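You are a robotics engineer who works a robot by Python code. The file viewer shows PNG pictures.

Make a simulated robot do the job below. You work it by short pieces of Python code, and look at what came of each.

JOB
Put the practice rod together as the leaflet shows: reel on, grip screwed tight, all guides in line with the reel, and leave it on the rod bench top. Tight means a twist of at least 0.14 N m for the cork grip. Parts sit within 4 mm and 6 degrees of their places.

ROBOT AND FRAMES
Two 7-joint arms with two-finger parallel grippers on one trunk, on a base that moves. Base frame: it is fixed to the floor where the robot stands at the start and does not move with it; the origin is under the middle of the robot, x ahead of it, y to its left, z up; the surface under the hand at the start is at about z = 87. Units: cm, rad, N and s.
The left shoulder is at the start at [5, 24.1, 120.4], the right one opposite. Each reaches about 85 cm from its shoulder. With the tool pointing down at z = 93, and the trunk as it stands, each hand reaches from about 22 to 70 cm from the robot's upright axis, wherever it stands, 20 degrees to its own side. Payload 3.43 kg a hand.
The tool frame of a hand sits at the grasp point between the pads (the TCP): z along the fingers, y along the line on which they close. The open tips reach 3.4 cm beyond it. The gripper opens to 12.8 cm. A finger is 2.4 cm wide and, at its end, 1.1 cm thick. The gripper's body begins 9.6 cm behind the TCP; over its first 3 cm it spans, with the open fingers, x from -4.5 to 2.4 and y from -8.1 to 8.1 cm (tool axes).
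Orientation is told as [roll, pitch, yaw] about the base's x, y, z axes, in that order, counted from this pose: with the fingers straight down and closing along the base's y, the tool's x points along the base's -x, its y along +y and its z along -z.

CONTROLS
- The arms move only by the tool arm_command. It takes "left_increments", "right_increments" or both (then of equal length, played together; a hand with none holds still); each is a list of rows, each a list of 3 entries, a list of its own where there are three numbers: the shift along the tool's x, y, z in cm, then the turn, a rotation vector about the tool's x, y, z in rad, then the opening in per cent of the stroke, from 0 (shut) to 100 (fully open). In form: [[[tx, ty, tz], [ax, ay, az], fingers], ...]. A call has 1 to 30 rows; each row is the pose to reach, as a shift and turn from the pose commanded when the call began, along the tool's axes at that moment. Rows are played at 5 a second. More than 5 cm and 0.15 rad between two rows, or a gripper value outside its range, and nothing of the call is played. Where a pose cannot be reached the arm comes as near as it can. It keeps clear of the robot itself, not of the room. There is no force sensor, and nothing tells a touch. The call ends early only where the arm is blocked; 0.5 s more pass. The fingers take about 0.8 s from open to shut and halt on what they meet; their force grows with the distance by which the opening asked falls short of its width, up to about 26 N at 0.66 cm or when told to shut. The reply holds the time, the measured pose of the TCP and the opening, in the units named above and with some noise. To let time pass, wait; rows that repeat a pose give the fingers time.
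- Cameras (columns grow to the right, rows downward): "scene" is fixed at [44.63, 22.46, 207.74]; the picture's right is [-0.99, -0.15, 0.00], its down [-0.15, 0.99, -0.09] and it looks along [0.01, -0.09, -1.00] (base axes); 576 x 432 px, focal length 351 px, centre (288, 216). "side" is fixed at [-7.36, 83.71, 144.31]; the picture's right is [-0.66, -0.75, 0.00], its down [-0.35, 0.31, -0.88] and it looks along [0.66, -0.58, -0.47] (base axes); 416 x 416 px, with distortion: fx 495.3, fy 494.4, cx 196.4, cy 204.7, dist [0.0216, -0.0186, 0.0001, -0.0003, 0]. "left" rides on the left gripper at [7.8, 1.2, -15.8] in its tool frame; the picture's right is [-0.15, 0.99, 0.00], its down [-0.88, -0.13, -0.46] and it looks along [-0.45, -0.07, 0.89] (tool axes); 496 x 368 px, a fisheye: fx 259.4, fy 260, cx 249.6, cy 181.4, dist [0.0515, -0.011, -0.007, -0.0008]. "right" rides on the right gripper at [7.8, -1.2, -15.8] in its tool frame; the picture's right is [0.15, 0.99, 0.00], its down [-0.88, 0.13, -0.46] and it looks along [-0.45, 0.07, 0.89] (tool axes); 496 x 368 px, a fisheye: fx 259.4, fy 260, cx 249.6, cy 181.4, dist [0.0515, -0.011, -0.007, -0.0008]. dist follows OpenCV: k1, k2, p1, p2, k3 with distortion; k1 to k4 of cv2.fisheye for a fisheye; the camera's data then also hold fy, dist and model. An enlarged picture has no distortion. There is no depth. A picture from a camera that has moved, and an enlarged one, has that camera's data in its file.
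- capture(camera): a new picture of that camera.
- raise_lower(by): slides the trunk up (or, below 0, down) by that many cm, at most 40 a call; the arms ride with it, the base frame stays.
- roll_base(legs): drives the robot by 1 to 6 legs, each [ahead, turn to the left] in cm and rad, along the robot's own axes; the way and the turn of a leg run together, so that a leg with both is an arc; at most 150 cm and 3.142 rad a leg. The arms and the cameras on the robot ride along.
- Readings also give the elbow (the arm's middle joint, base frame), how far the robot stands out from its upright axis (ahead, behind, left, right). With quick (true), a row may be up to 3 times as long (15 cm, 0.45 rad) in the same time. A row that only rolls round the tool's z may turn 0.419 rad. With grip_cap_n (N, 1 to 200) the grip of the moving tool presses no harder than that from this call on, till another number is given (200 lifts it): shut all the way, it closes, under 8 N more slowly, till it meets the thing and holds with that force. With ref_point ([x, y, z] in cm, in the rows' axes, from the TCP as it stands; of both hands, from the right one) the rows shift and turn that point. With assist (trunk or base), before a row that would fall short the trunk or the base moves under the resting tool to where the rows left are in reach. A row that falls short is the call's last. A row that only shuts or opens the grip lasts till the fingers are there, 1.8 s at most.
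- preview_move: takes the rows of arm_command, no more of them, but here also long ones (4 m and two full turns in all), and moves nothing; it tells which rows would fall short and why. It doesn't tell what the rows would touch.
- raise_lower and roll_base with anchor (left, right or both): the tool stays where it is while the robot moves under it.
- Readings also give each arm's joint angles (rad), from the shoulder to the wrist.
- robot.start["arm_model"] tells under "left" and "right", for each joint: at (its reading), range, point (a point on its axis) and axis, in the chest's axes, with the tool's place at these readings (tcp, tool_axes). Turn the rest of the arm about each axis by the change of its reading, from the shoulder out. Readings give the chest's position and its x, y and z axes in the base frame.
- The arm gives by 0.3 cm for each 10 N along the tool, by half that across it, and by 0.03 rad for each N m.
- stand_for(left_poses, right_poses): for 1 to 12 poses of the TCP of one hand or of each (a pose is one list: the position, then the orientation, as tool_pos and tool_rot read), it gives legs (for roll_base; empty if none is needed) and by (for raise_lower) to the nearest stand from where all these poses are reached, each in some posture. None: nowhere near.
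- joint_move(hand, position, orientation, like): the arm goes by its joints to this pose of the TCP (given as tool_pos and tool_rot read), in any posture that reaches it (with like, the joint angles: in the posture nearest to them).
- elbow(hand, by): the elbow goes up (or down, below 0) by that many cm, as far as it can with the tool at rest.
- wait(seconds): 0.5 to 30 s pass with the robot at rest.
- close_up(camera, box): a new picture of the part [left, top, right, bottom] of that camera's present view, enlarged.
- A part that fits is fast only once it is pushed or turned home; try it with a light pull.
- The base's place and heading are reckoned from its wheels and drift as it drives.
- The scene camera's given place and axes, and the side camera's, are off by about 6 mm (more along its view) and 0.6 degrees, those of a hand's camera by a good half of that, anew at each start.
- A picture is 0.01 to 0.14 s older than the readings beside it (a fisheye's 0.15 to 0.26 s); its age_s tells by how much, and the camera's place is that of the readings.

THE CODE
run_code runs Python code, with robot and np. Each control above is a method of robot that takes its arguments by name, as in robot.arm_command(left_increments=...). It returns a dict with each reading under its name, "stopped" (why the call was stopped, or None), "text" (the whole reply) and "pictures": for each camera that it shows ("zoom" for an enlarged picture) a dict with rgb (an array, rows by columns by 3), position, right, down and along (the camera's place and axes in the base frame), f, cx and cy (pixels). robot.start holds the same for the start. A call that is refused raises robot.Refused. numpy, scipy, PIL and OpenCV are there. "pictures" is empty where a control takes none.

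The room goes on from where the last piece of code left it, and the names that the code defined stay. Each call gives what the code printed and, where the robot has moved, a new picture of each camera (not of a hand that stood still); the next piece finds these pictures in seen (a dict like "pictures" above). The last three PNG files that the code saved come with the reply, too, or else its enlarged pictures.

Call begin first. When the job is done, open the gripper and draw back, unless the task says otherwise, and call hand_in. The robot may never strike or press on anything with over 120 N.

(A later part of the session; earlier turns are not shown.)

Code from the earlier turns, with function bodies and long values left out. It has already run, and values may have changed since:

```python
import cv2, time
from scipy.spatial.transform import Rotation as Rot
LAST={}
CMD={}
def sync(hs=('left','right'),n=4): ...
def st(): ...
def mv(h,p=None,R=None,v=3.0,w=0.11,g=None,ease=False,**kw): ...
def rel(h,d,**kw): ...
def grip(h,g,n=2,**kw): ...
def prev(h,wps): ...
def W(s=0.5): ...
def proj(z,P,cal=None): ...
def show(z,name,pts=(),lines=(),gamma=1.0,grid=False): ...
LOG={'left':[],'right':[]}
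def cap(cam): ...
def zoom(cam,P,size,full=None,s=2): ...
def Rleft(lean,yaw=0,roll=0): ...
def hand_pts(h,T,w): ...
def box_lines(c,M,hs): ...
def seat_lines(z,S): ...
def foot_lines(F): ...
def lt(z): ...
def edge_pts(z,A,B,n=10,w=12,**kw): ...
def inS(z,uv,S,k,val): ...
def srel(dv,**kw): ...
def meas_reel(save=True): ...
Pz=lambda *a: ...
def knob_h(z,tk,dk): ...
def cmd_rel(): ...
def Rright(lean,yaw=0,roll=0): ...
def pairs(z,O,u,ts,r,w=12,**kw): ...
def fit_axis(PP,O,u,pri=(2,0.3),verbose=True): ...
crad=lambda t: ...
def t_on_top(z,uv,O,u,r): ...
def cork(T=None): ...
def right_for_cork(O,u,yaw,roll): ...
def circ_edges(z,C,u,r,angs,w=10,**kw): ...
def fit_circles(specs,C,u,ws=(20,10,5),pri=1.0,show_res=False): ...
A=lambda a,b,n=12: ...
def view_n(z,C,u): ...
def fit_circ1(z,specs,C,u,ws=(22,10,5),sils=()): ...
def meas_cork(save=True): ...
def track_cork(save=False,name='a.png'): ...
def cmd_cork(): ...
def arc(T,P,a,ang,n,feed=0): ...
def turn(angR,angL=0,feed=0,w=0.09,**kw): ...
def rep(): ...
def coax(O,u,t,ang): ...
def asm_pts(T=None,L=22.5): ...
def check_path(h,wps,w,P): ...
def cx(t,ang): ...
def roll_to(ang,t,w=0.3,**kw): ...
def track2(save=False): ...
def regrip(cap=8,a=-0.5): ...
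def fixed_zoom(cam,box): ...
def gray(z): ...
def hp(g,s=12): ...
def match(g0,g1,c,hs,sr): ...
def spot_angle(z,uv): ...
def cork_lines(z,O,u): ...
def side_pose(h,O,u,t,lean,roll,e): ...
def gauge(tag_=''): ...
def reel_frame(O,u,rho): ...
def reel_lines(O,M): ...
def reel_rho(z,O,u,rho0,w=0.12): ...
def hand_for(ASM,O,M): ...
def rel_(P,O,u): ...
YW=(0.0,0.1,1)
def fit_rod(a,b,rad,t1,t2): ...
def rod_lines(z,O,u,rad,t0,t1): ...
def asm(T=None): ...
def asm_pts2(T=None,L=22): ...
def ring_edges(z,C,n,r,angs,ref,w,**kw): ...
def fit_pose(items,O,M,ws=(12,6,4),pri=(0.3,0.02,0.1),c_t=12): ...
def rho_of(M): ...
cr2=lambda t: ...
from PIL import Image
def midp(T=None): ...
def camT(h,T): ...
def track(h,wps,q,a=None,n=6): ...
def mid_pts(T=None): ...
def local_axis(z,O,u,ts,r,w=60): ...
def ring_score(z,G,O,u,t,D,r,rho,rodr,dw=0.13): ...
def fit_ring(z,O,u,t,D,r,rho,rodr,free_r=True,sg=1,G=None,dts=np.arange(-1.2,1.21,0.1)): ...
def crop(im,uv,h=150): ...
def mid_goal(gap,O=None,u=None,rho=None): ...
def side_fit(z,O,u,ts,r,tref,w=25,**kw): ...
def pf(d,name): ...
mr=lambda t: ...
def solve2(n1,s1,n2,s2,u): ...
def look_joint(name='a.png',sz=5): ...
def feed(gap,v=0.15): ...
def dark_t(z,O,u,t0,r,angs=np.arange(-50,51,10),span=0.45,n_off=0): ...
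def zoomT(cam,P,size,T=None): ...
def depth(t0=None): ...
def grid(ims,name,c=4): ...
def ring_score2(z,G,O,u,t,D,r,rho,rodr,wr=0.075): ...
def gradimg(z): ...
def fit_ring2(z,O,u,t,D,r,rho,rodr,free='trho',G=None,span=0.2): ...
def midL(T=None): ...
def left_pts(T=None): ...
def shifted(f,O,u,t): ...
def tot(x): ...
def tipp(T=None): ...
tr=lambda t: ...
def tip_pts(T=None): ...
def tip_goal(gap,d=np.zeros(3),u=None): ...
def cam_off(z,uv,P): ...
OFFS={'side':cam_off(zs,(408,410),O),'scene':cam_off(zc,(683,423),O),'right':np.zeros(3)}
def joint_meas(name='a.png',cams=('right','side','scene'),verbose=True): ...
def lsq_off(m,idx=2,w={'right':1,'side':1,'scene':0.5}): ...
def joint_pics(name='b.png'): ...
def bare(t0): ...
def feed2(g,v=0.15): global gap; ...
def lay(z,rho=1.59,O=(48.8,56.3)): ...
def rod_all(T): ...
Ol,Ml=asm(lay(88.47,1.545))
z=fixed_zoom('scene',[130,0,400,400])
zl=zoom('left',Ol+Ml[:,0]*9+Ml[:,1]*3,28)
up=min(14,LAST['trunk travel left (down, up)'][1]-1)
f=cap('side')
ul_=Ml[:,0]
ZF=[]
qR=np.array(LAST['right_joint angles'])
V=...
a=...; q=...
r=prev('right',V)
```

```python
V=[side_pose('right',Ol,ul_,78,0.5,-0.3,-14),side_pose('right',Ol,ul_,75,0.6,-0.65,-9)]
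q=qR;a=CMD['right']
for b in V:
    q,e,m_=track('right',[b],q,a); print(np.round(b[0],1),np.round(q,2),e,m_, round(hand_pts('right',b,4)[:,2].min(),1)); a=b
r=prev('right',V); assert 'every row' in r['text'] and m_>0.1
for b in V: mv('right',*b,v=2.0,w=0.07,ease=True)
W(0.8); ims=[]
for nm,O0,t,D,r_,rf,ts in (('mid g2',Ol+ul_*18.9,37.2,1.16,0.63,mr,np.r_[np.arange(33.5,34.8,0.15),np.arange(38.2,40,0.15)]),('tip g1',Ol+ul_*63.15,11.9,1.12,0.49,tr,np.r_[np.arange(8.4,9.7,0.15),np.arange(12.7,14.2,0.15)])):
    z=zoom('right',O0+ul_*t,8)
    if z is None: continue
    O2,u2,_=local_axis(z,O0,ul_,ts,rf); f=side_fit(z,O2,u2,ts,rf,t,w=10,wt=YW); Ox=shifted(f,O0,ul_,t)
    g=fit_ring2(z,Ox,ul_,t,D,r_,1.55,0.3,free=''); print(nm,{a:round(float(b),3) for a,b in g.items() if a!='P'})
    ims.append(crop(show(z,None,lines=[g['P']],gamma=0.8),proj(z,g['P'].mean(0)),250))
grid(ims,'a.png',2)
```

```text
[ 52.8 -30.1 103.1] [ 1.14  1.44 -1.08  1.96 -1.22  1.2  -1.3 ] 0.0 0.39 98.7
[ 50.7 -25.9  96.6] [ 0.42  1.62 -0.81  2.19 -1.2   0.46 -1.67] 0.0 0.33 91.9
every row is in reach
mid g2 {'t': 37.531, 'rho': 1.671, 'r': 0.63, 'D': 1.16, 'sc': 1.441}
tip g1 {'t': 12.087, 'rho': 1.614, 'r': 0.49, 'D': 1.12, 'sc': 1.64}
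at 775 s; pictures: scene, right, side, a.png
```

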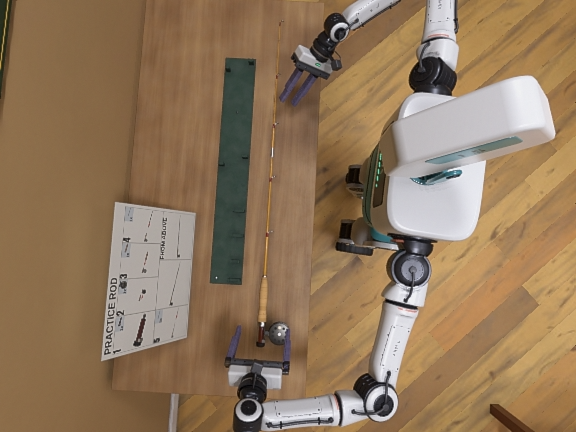

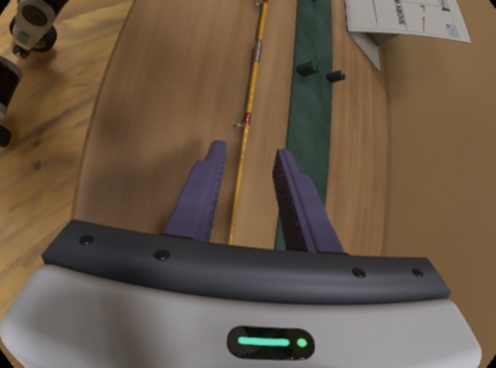

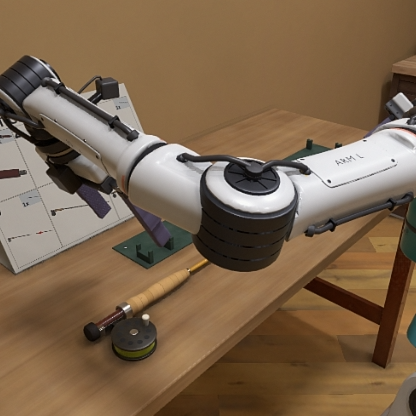

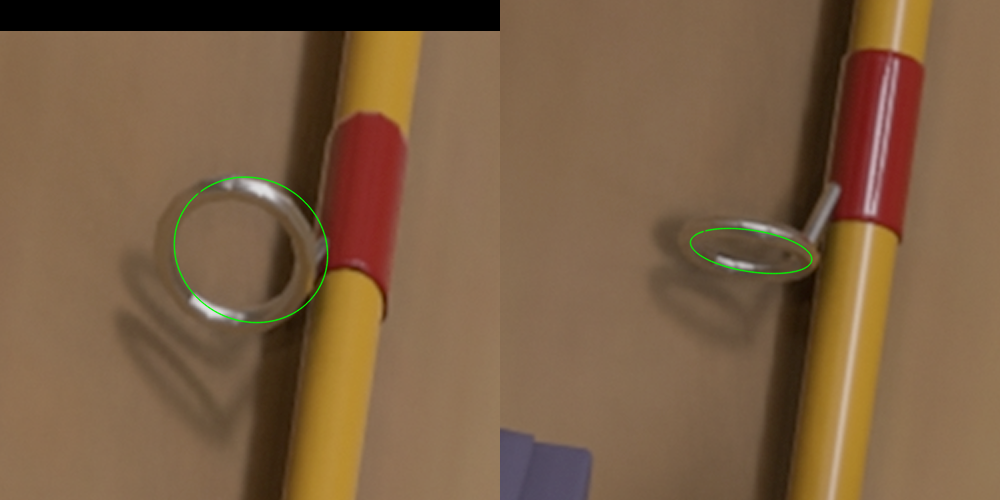

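```python
S=[('mid',Ol+ul_*18.9,37.2,1.16,0.63,mr,np.r_[np.arange(33.3,34.8,0.15),np.arange(38.4,40.5,0.15)]),('tip',Ol+ul_*63.15,11.9,1.12,0.49,tr,np.r_[np.arange(8.2,9.7,0.15),np.arange(12.9,14.4,0.15)])]
V=[side_pose('right',Ol,ul_,80,0.55,-0.68,-7),side_pose('right',Ol,ul_,80,0.45,0.0,-8),side_pose('right',Ol,ul_,63,0.45,0.05,-8),side_pose('right',Ol,ul_,63,0.55,-0.6,-7)]
q=np.array(LAST['right_joint angles']);a=CMD['right']; mm=9
for b in V:
    q,e,m_=track('right',[b],q,a); mm=min(mm,m_); print(np.round(b[0],1),np.round(q,2),e,m_, round(hand_pts('right',b,4)[:,2].min(),1)); a=b
r=prev('right',V); assert 'every row' in r['text']
ZZ=[]
for b,j in zip(V,(1,1,0,0)):
    mv('right',*b,v=2.0,w=0.08,ease=True); W(0.7)
    nm,O0,t,D,r_,rf,ts=S[j]; z=zoom('right',O0+ul_*t,7)
    O2,u2,_=local_axis(z,O0,ul_,ts,rf); f=side_fit(z,O2,u2,ts,rf,t,w=10,wt=YW); pf(f,nm); ZZ.append((j,z,f))
PP=[]
for j,z,f in ZZ: PP+=pairs(z,f['O'],f['u'],S[j][6],S[j][5],8,wt=YW)
Oz,uz=fit_axis(PP,Ol,ul_,pri=(0.08,0.03)); print('tip end z',(Oz+uz*112.2)[2])
ims=[]
for j,z,f in ZZ:
    nm,O0,t,D,r_,rf,ts=S[j]; O1=Oz+uz*((O0-Ol)@ul_); P_=f['O']+f['u']*t; Ox=O1+f['n']*((P_-O1-uz*((P_-O1)@uz))@f['n'])
    g=fit_ring2(z,Ox,uz,t,D,r_,1.55,0.3,free='',span=0.1); print(nm,round(g['rho'],3),round(g['t'],2))
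    im=show(z,None); im=np.clip((im.astype(float)-50)*1.7,0,255).astype(np.uint8)
    for dr,col in ((-0.105,(0,120,255)),(0,(0,255,0)),(0.105,(255,0,255))):
        M=reel_frame(0,uz,1.55+dr); C=Ox+uz*g['t']+M[:,1]*D
        for sgn in (1,-1):
            p0=proj(z,C+f['n']*sgn*(r_+0.075)); cv2.line(im,(int(round(p0[0]+3)),int(p0[1]-60)),(int(round(p0[0]+1)),int(p0[1]-25)),col,1,cv2.LINE_AA); cv2.line(im,(int(round(p0[0]-1)),int(p0[1]+25)),(int(round(p0[0]-3)),int(p0[1]+60)),col,1,cv2.LINE_AA)
    ims.append(cv2.resize(crop(im,proj(z,C),160),None,fx=2,fy=2,interpolation=cv2.INTER_CUBIC))
grid(ims,'a.png',2)
```

```text
[ 51.6 -29.3  95.4] [ 0.53  1.65 -0.97  2.12 -1.11  0.42 -1.83] 0.0 0.34 90.6
[ 57.1 -28.2  98.7] [ 1.47  1.1  -1.49  1.59 -1.2   1.39 -1.22] 0.0 0.44 95.1
[ 56.  -11.3  98.7] [ 1.49  0.77 -1.53  1.71 -1.28  1.27 -0.78] 0.0 0.64 94.9
[ 50.5 -12.3  95.8] [ 0.58  1.11 -0.87  2.35 -2.14  0.9  -0.73] 0.001 0.16 91.0
every row is in reach
tip s 0.025 k -0.0022 N 20 res 0.0021 r 0.316 [-0.76 -0.07 -0.65]
tip s -0.011 k -0.0000 N 20 res 0.0002 r 0.315 [-0.99 -0.1  -0.04]
mid s -0.017 k 0.0000 N 25 res 0.0004 r 0.304 [-1.   -0.1   0.01]
mid s 0.022 k -0.0005 N 25 res 0.0006 r 0.302 [-0.8  -0.07 -0.59]
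axis fit n 90 med res 0.0061 [48.9197 56.3118 88.638 ] [ 0.0961 -0.9953 -0.0105]
tip end z 87.45729213767329
tip 1.534 11.82
tip 1.644 11.91
mid 1.603 37.05
mid 1.487 36.95
at 789 s; pictures: scene, right, side, a.png
```

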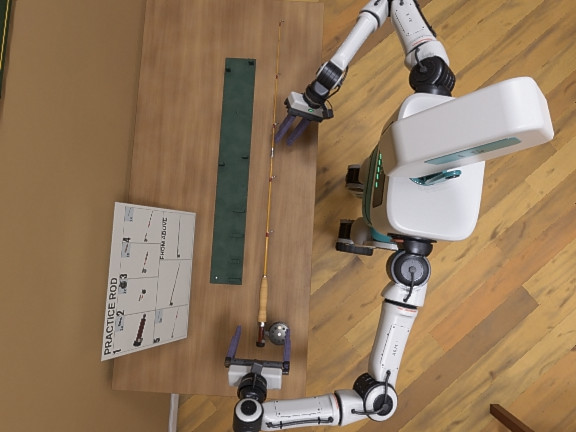

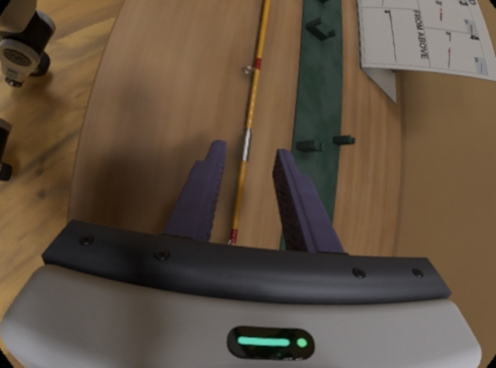

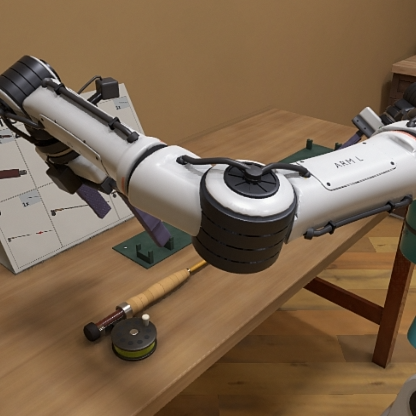

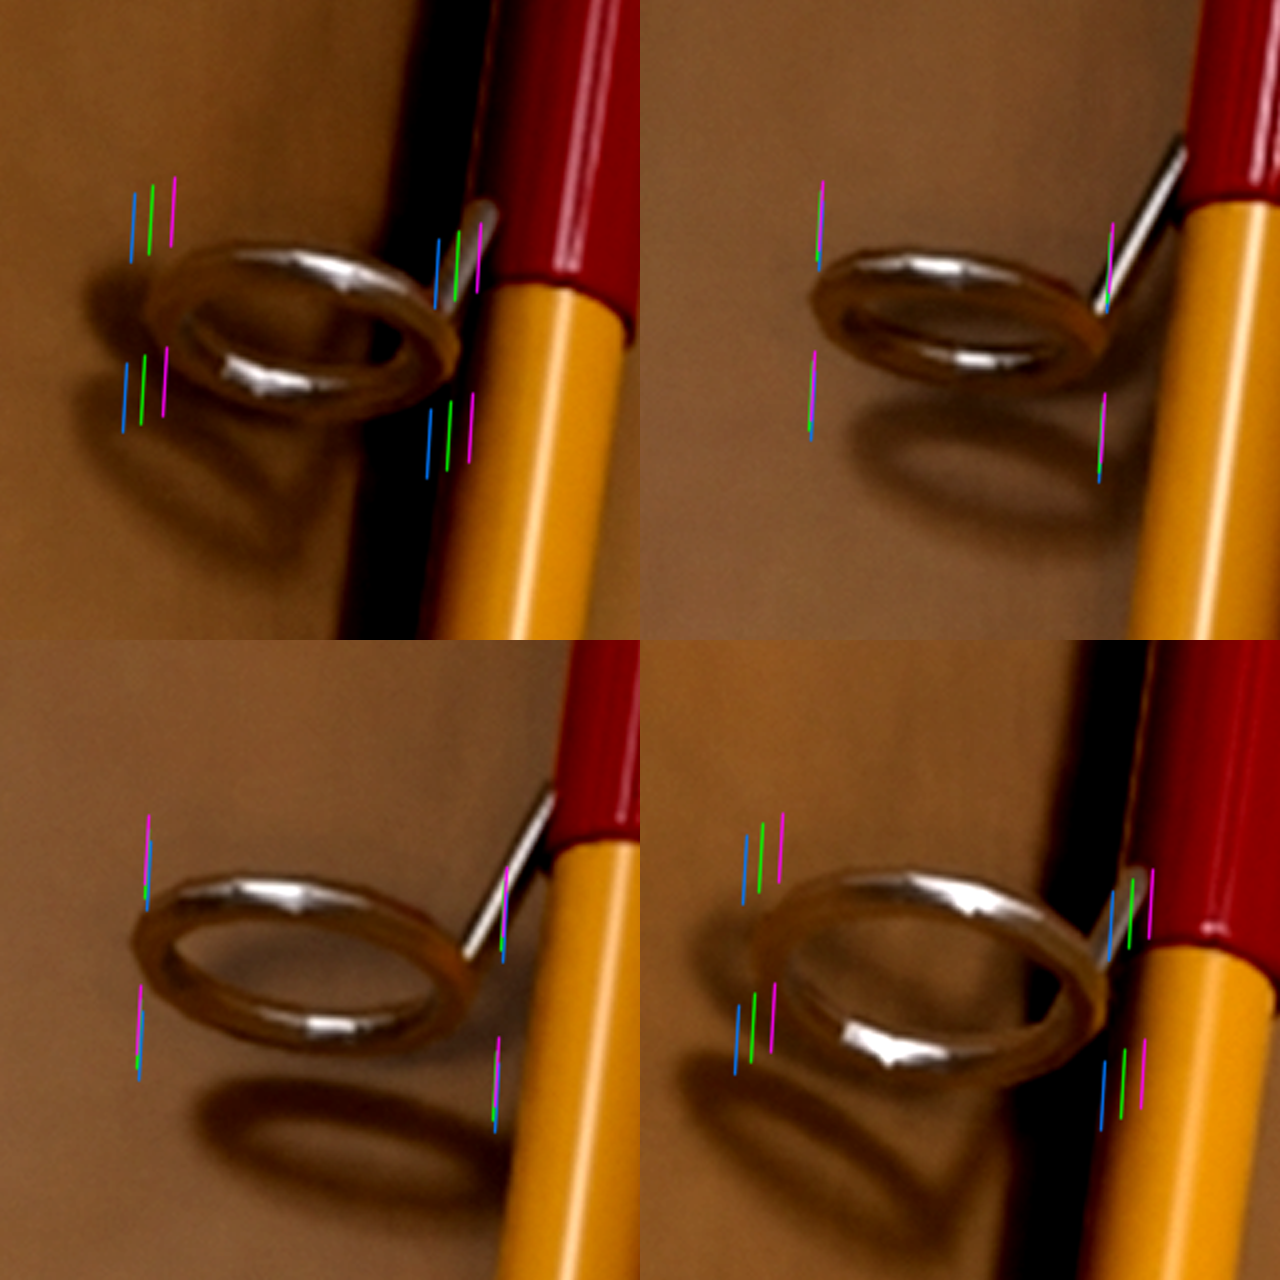

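```python
w1=side_pose('right',Ol,ul_,70,0.5,-0.25,-15); w2=(np.array([50,-28,117.]),Rright(0.5,0.05,-0.1))
r=prev('right',[w1,w2]); assert 'every row' in r['text']
mv('right',*w1,v=2.0,w=0.08,ease=True); mv('right',*w2,v=2.5,w=0.08,ease=True); grip('right',100,n=3)
b=(CMD['left'][0]+[-4,0,5],Rleft(0.55,0.1,-0.15)); r=prev('left',[b])
if 'every row' in r['text'] and abs(Rot.from_matrix(b[1]@CMD['left'][1].T).magnitude())<0.4: mv('left',*b,v=1.5,w=0.06,ease=True)
W(2.0); st()
show(fixed_zoom('scene',[130,0,400,400]),'a.png'); show(fixed_zoom('side',[70,250,220,400]),'b.png',gamma=0.8)
```

```text
every row is in reach
every row is in reach
left [ 43.95  49.7  113.36] [-0.179  0.538  1.572] w 12.81 err [0.02 0.05 0.13] rot [ 0.0051 -0.003  -0.0056] 
    q [ 1.522  1.728 -1.168  1.559  2.142 -1.777  1.62 ] elb [ 12.57  55.   123.24]
right [ 50.13 -28.01 116.99] [ 0.109  0.493 -1.463] w 12.76 err [ 0.13 -0.01 -0.01] rot [-0.0047  0.0038  0.0056] 
    q [ 1.426  1.216 -0.869  1.841 -1.094  1.754 -0.88 ] elb [ 27.2  -52.52 121.71]
t 798.9 chest [10.04, -0.01, 122.04]
at 799 s; pictures: scene, right, left, side, a.png, b.png
```

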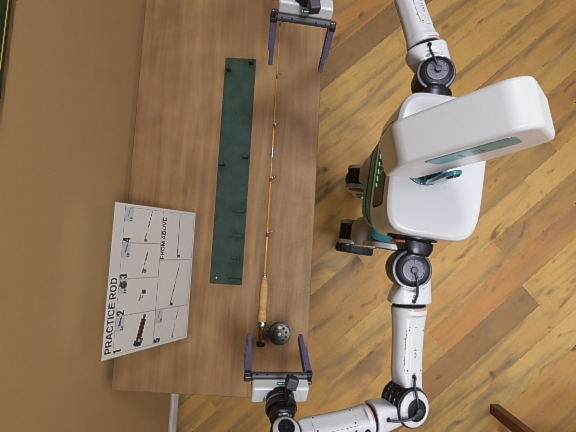

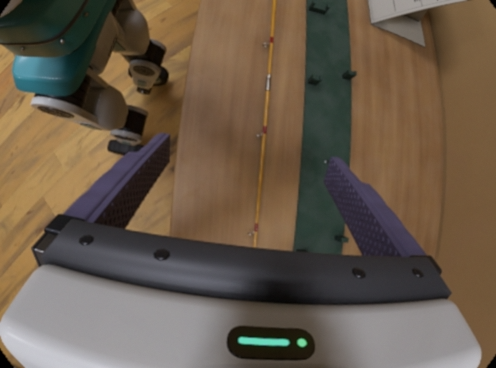

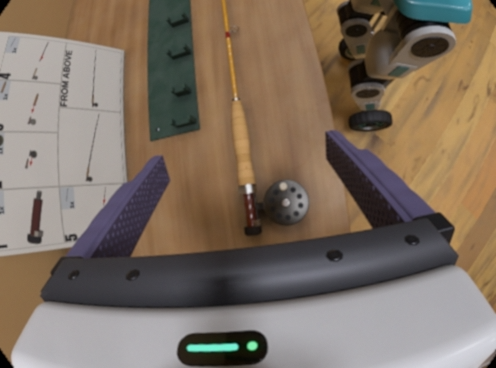

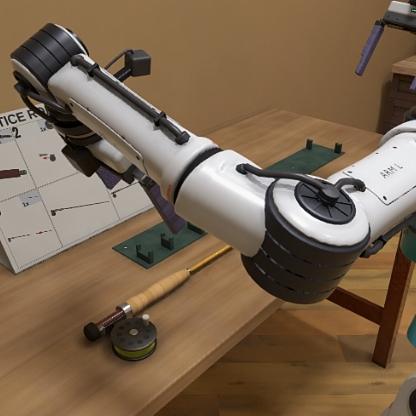

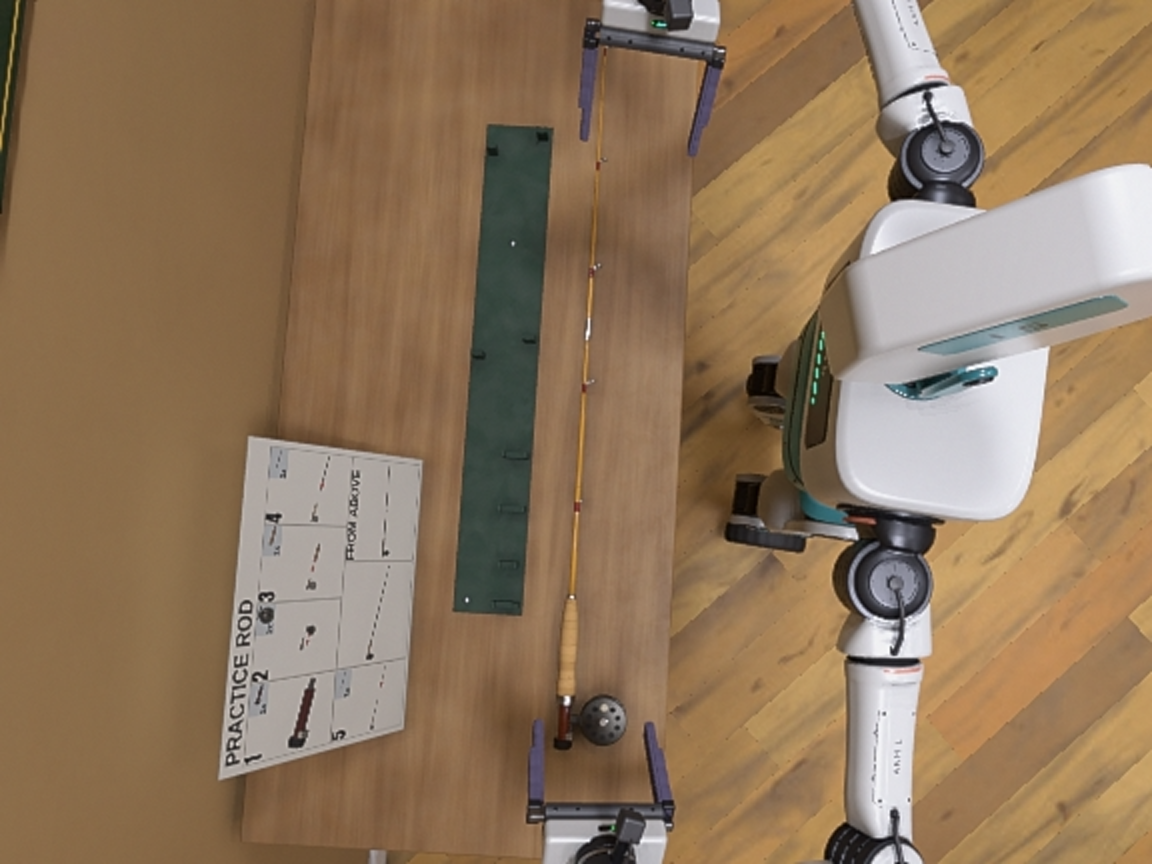

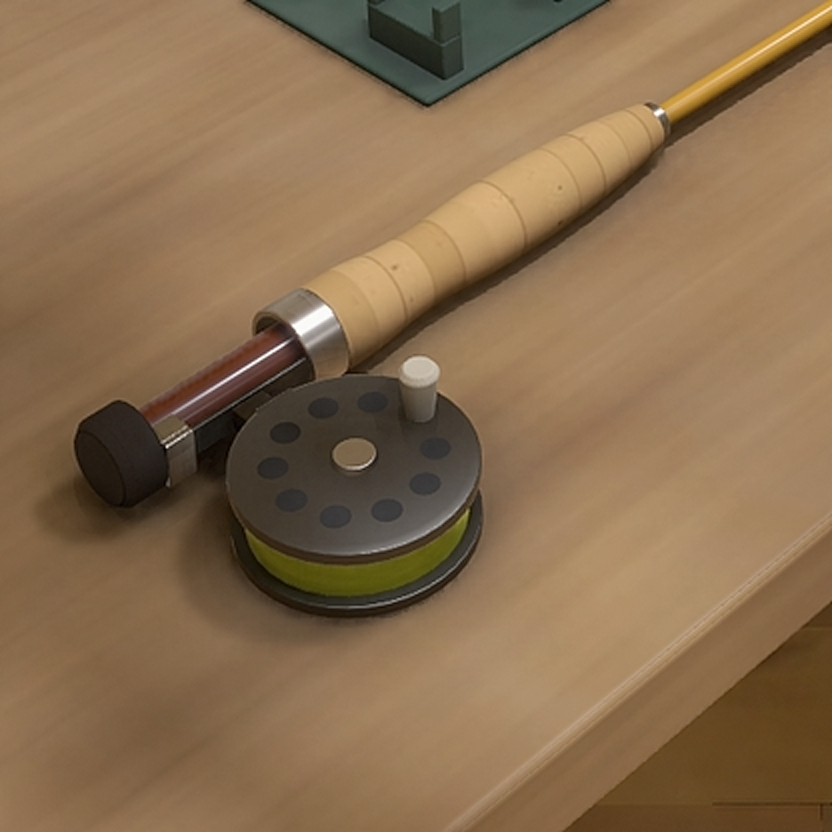

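Request:
hand_in()

```text
Handed in.
```

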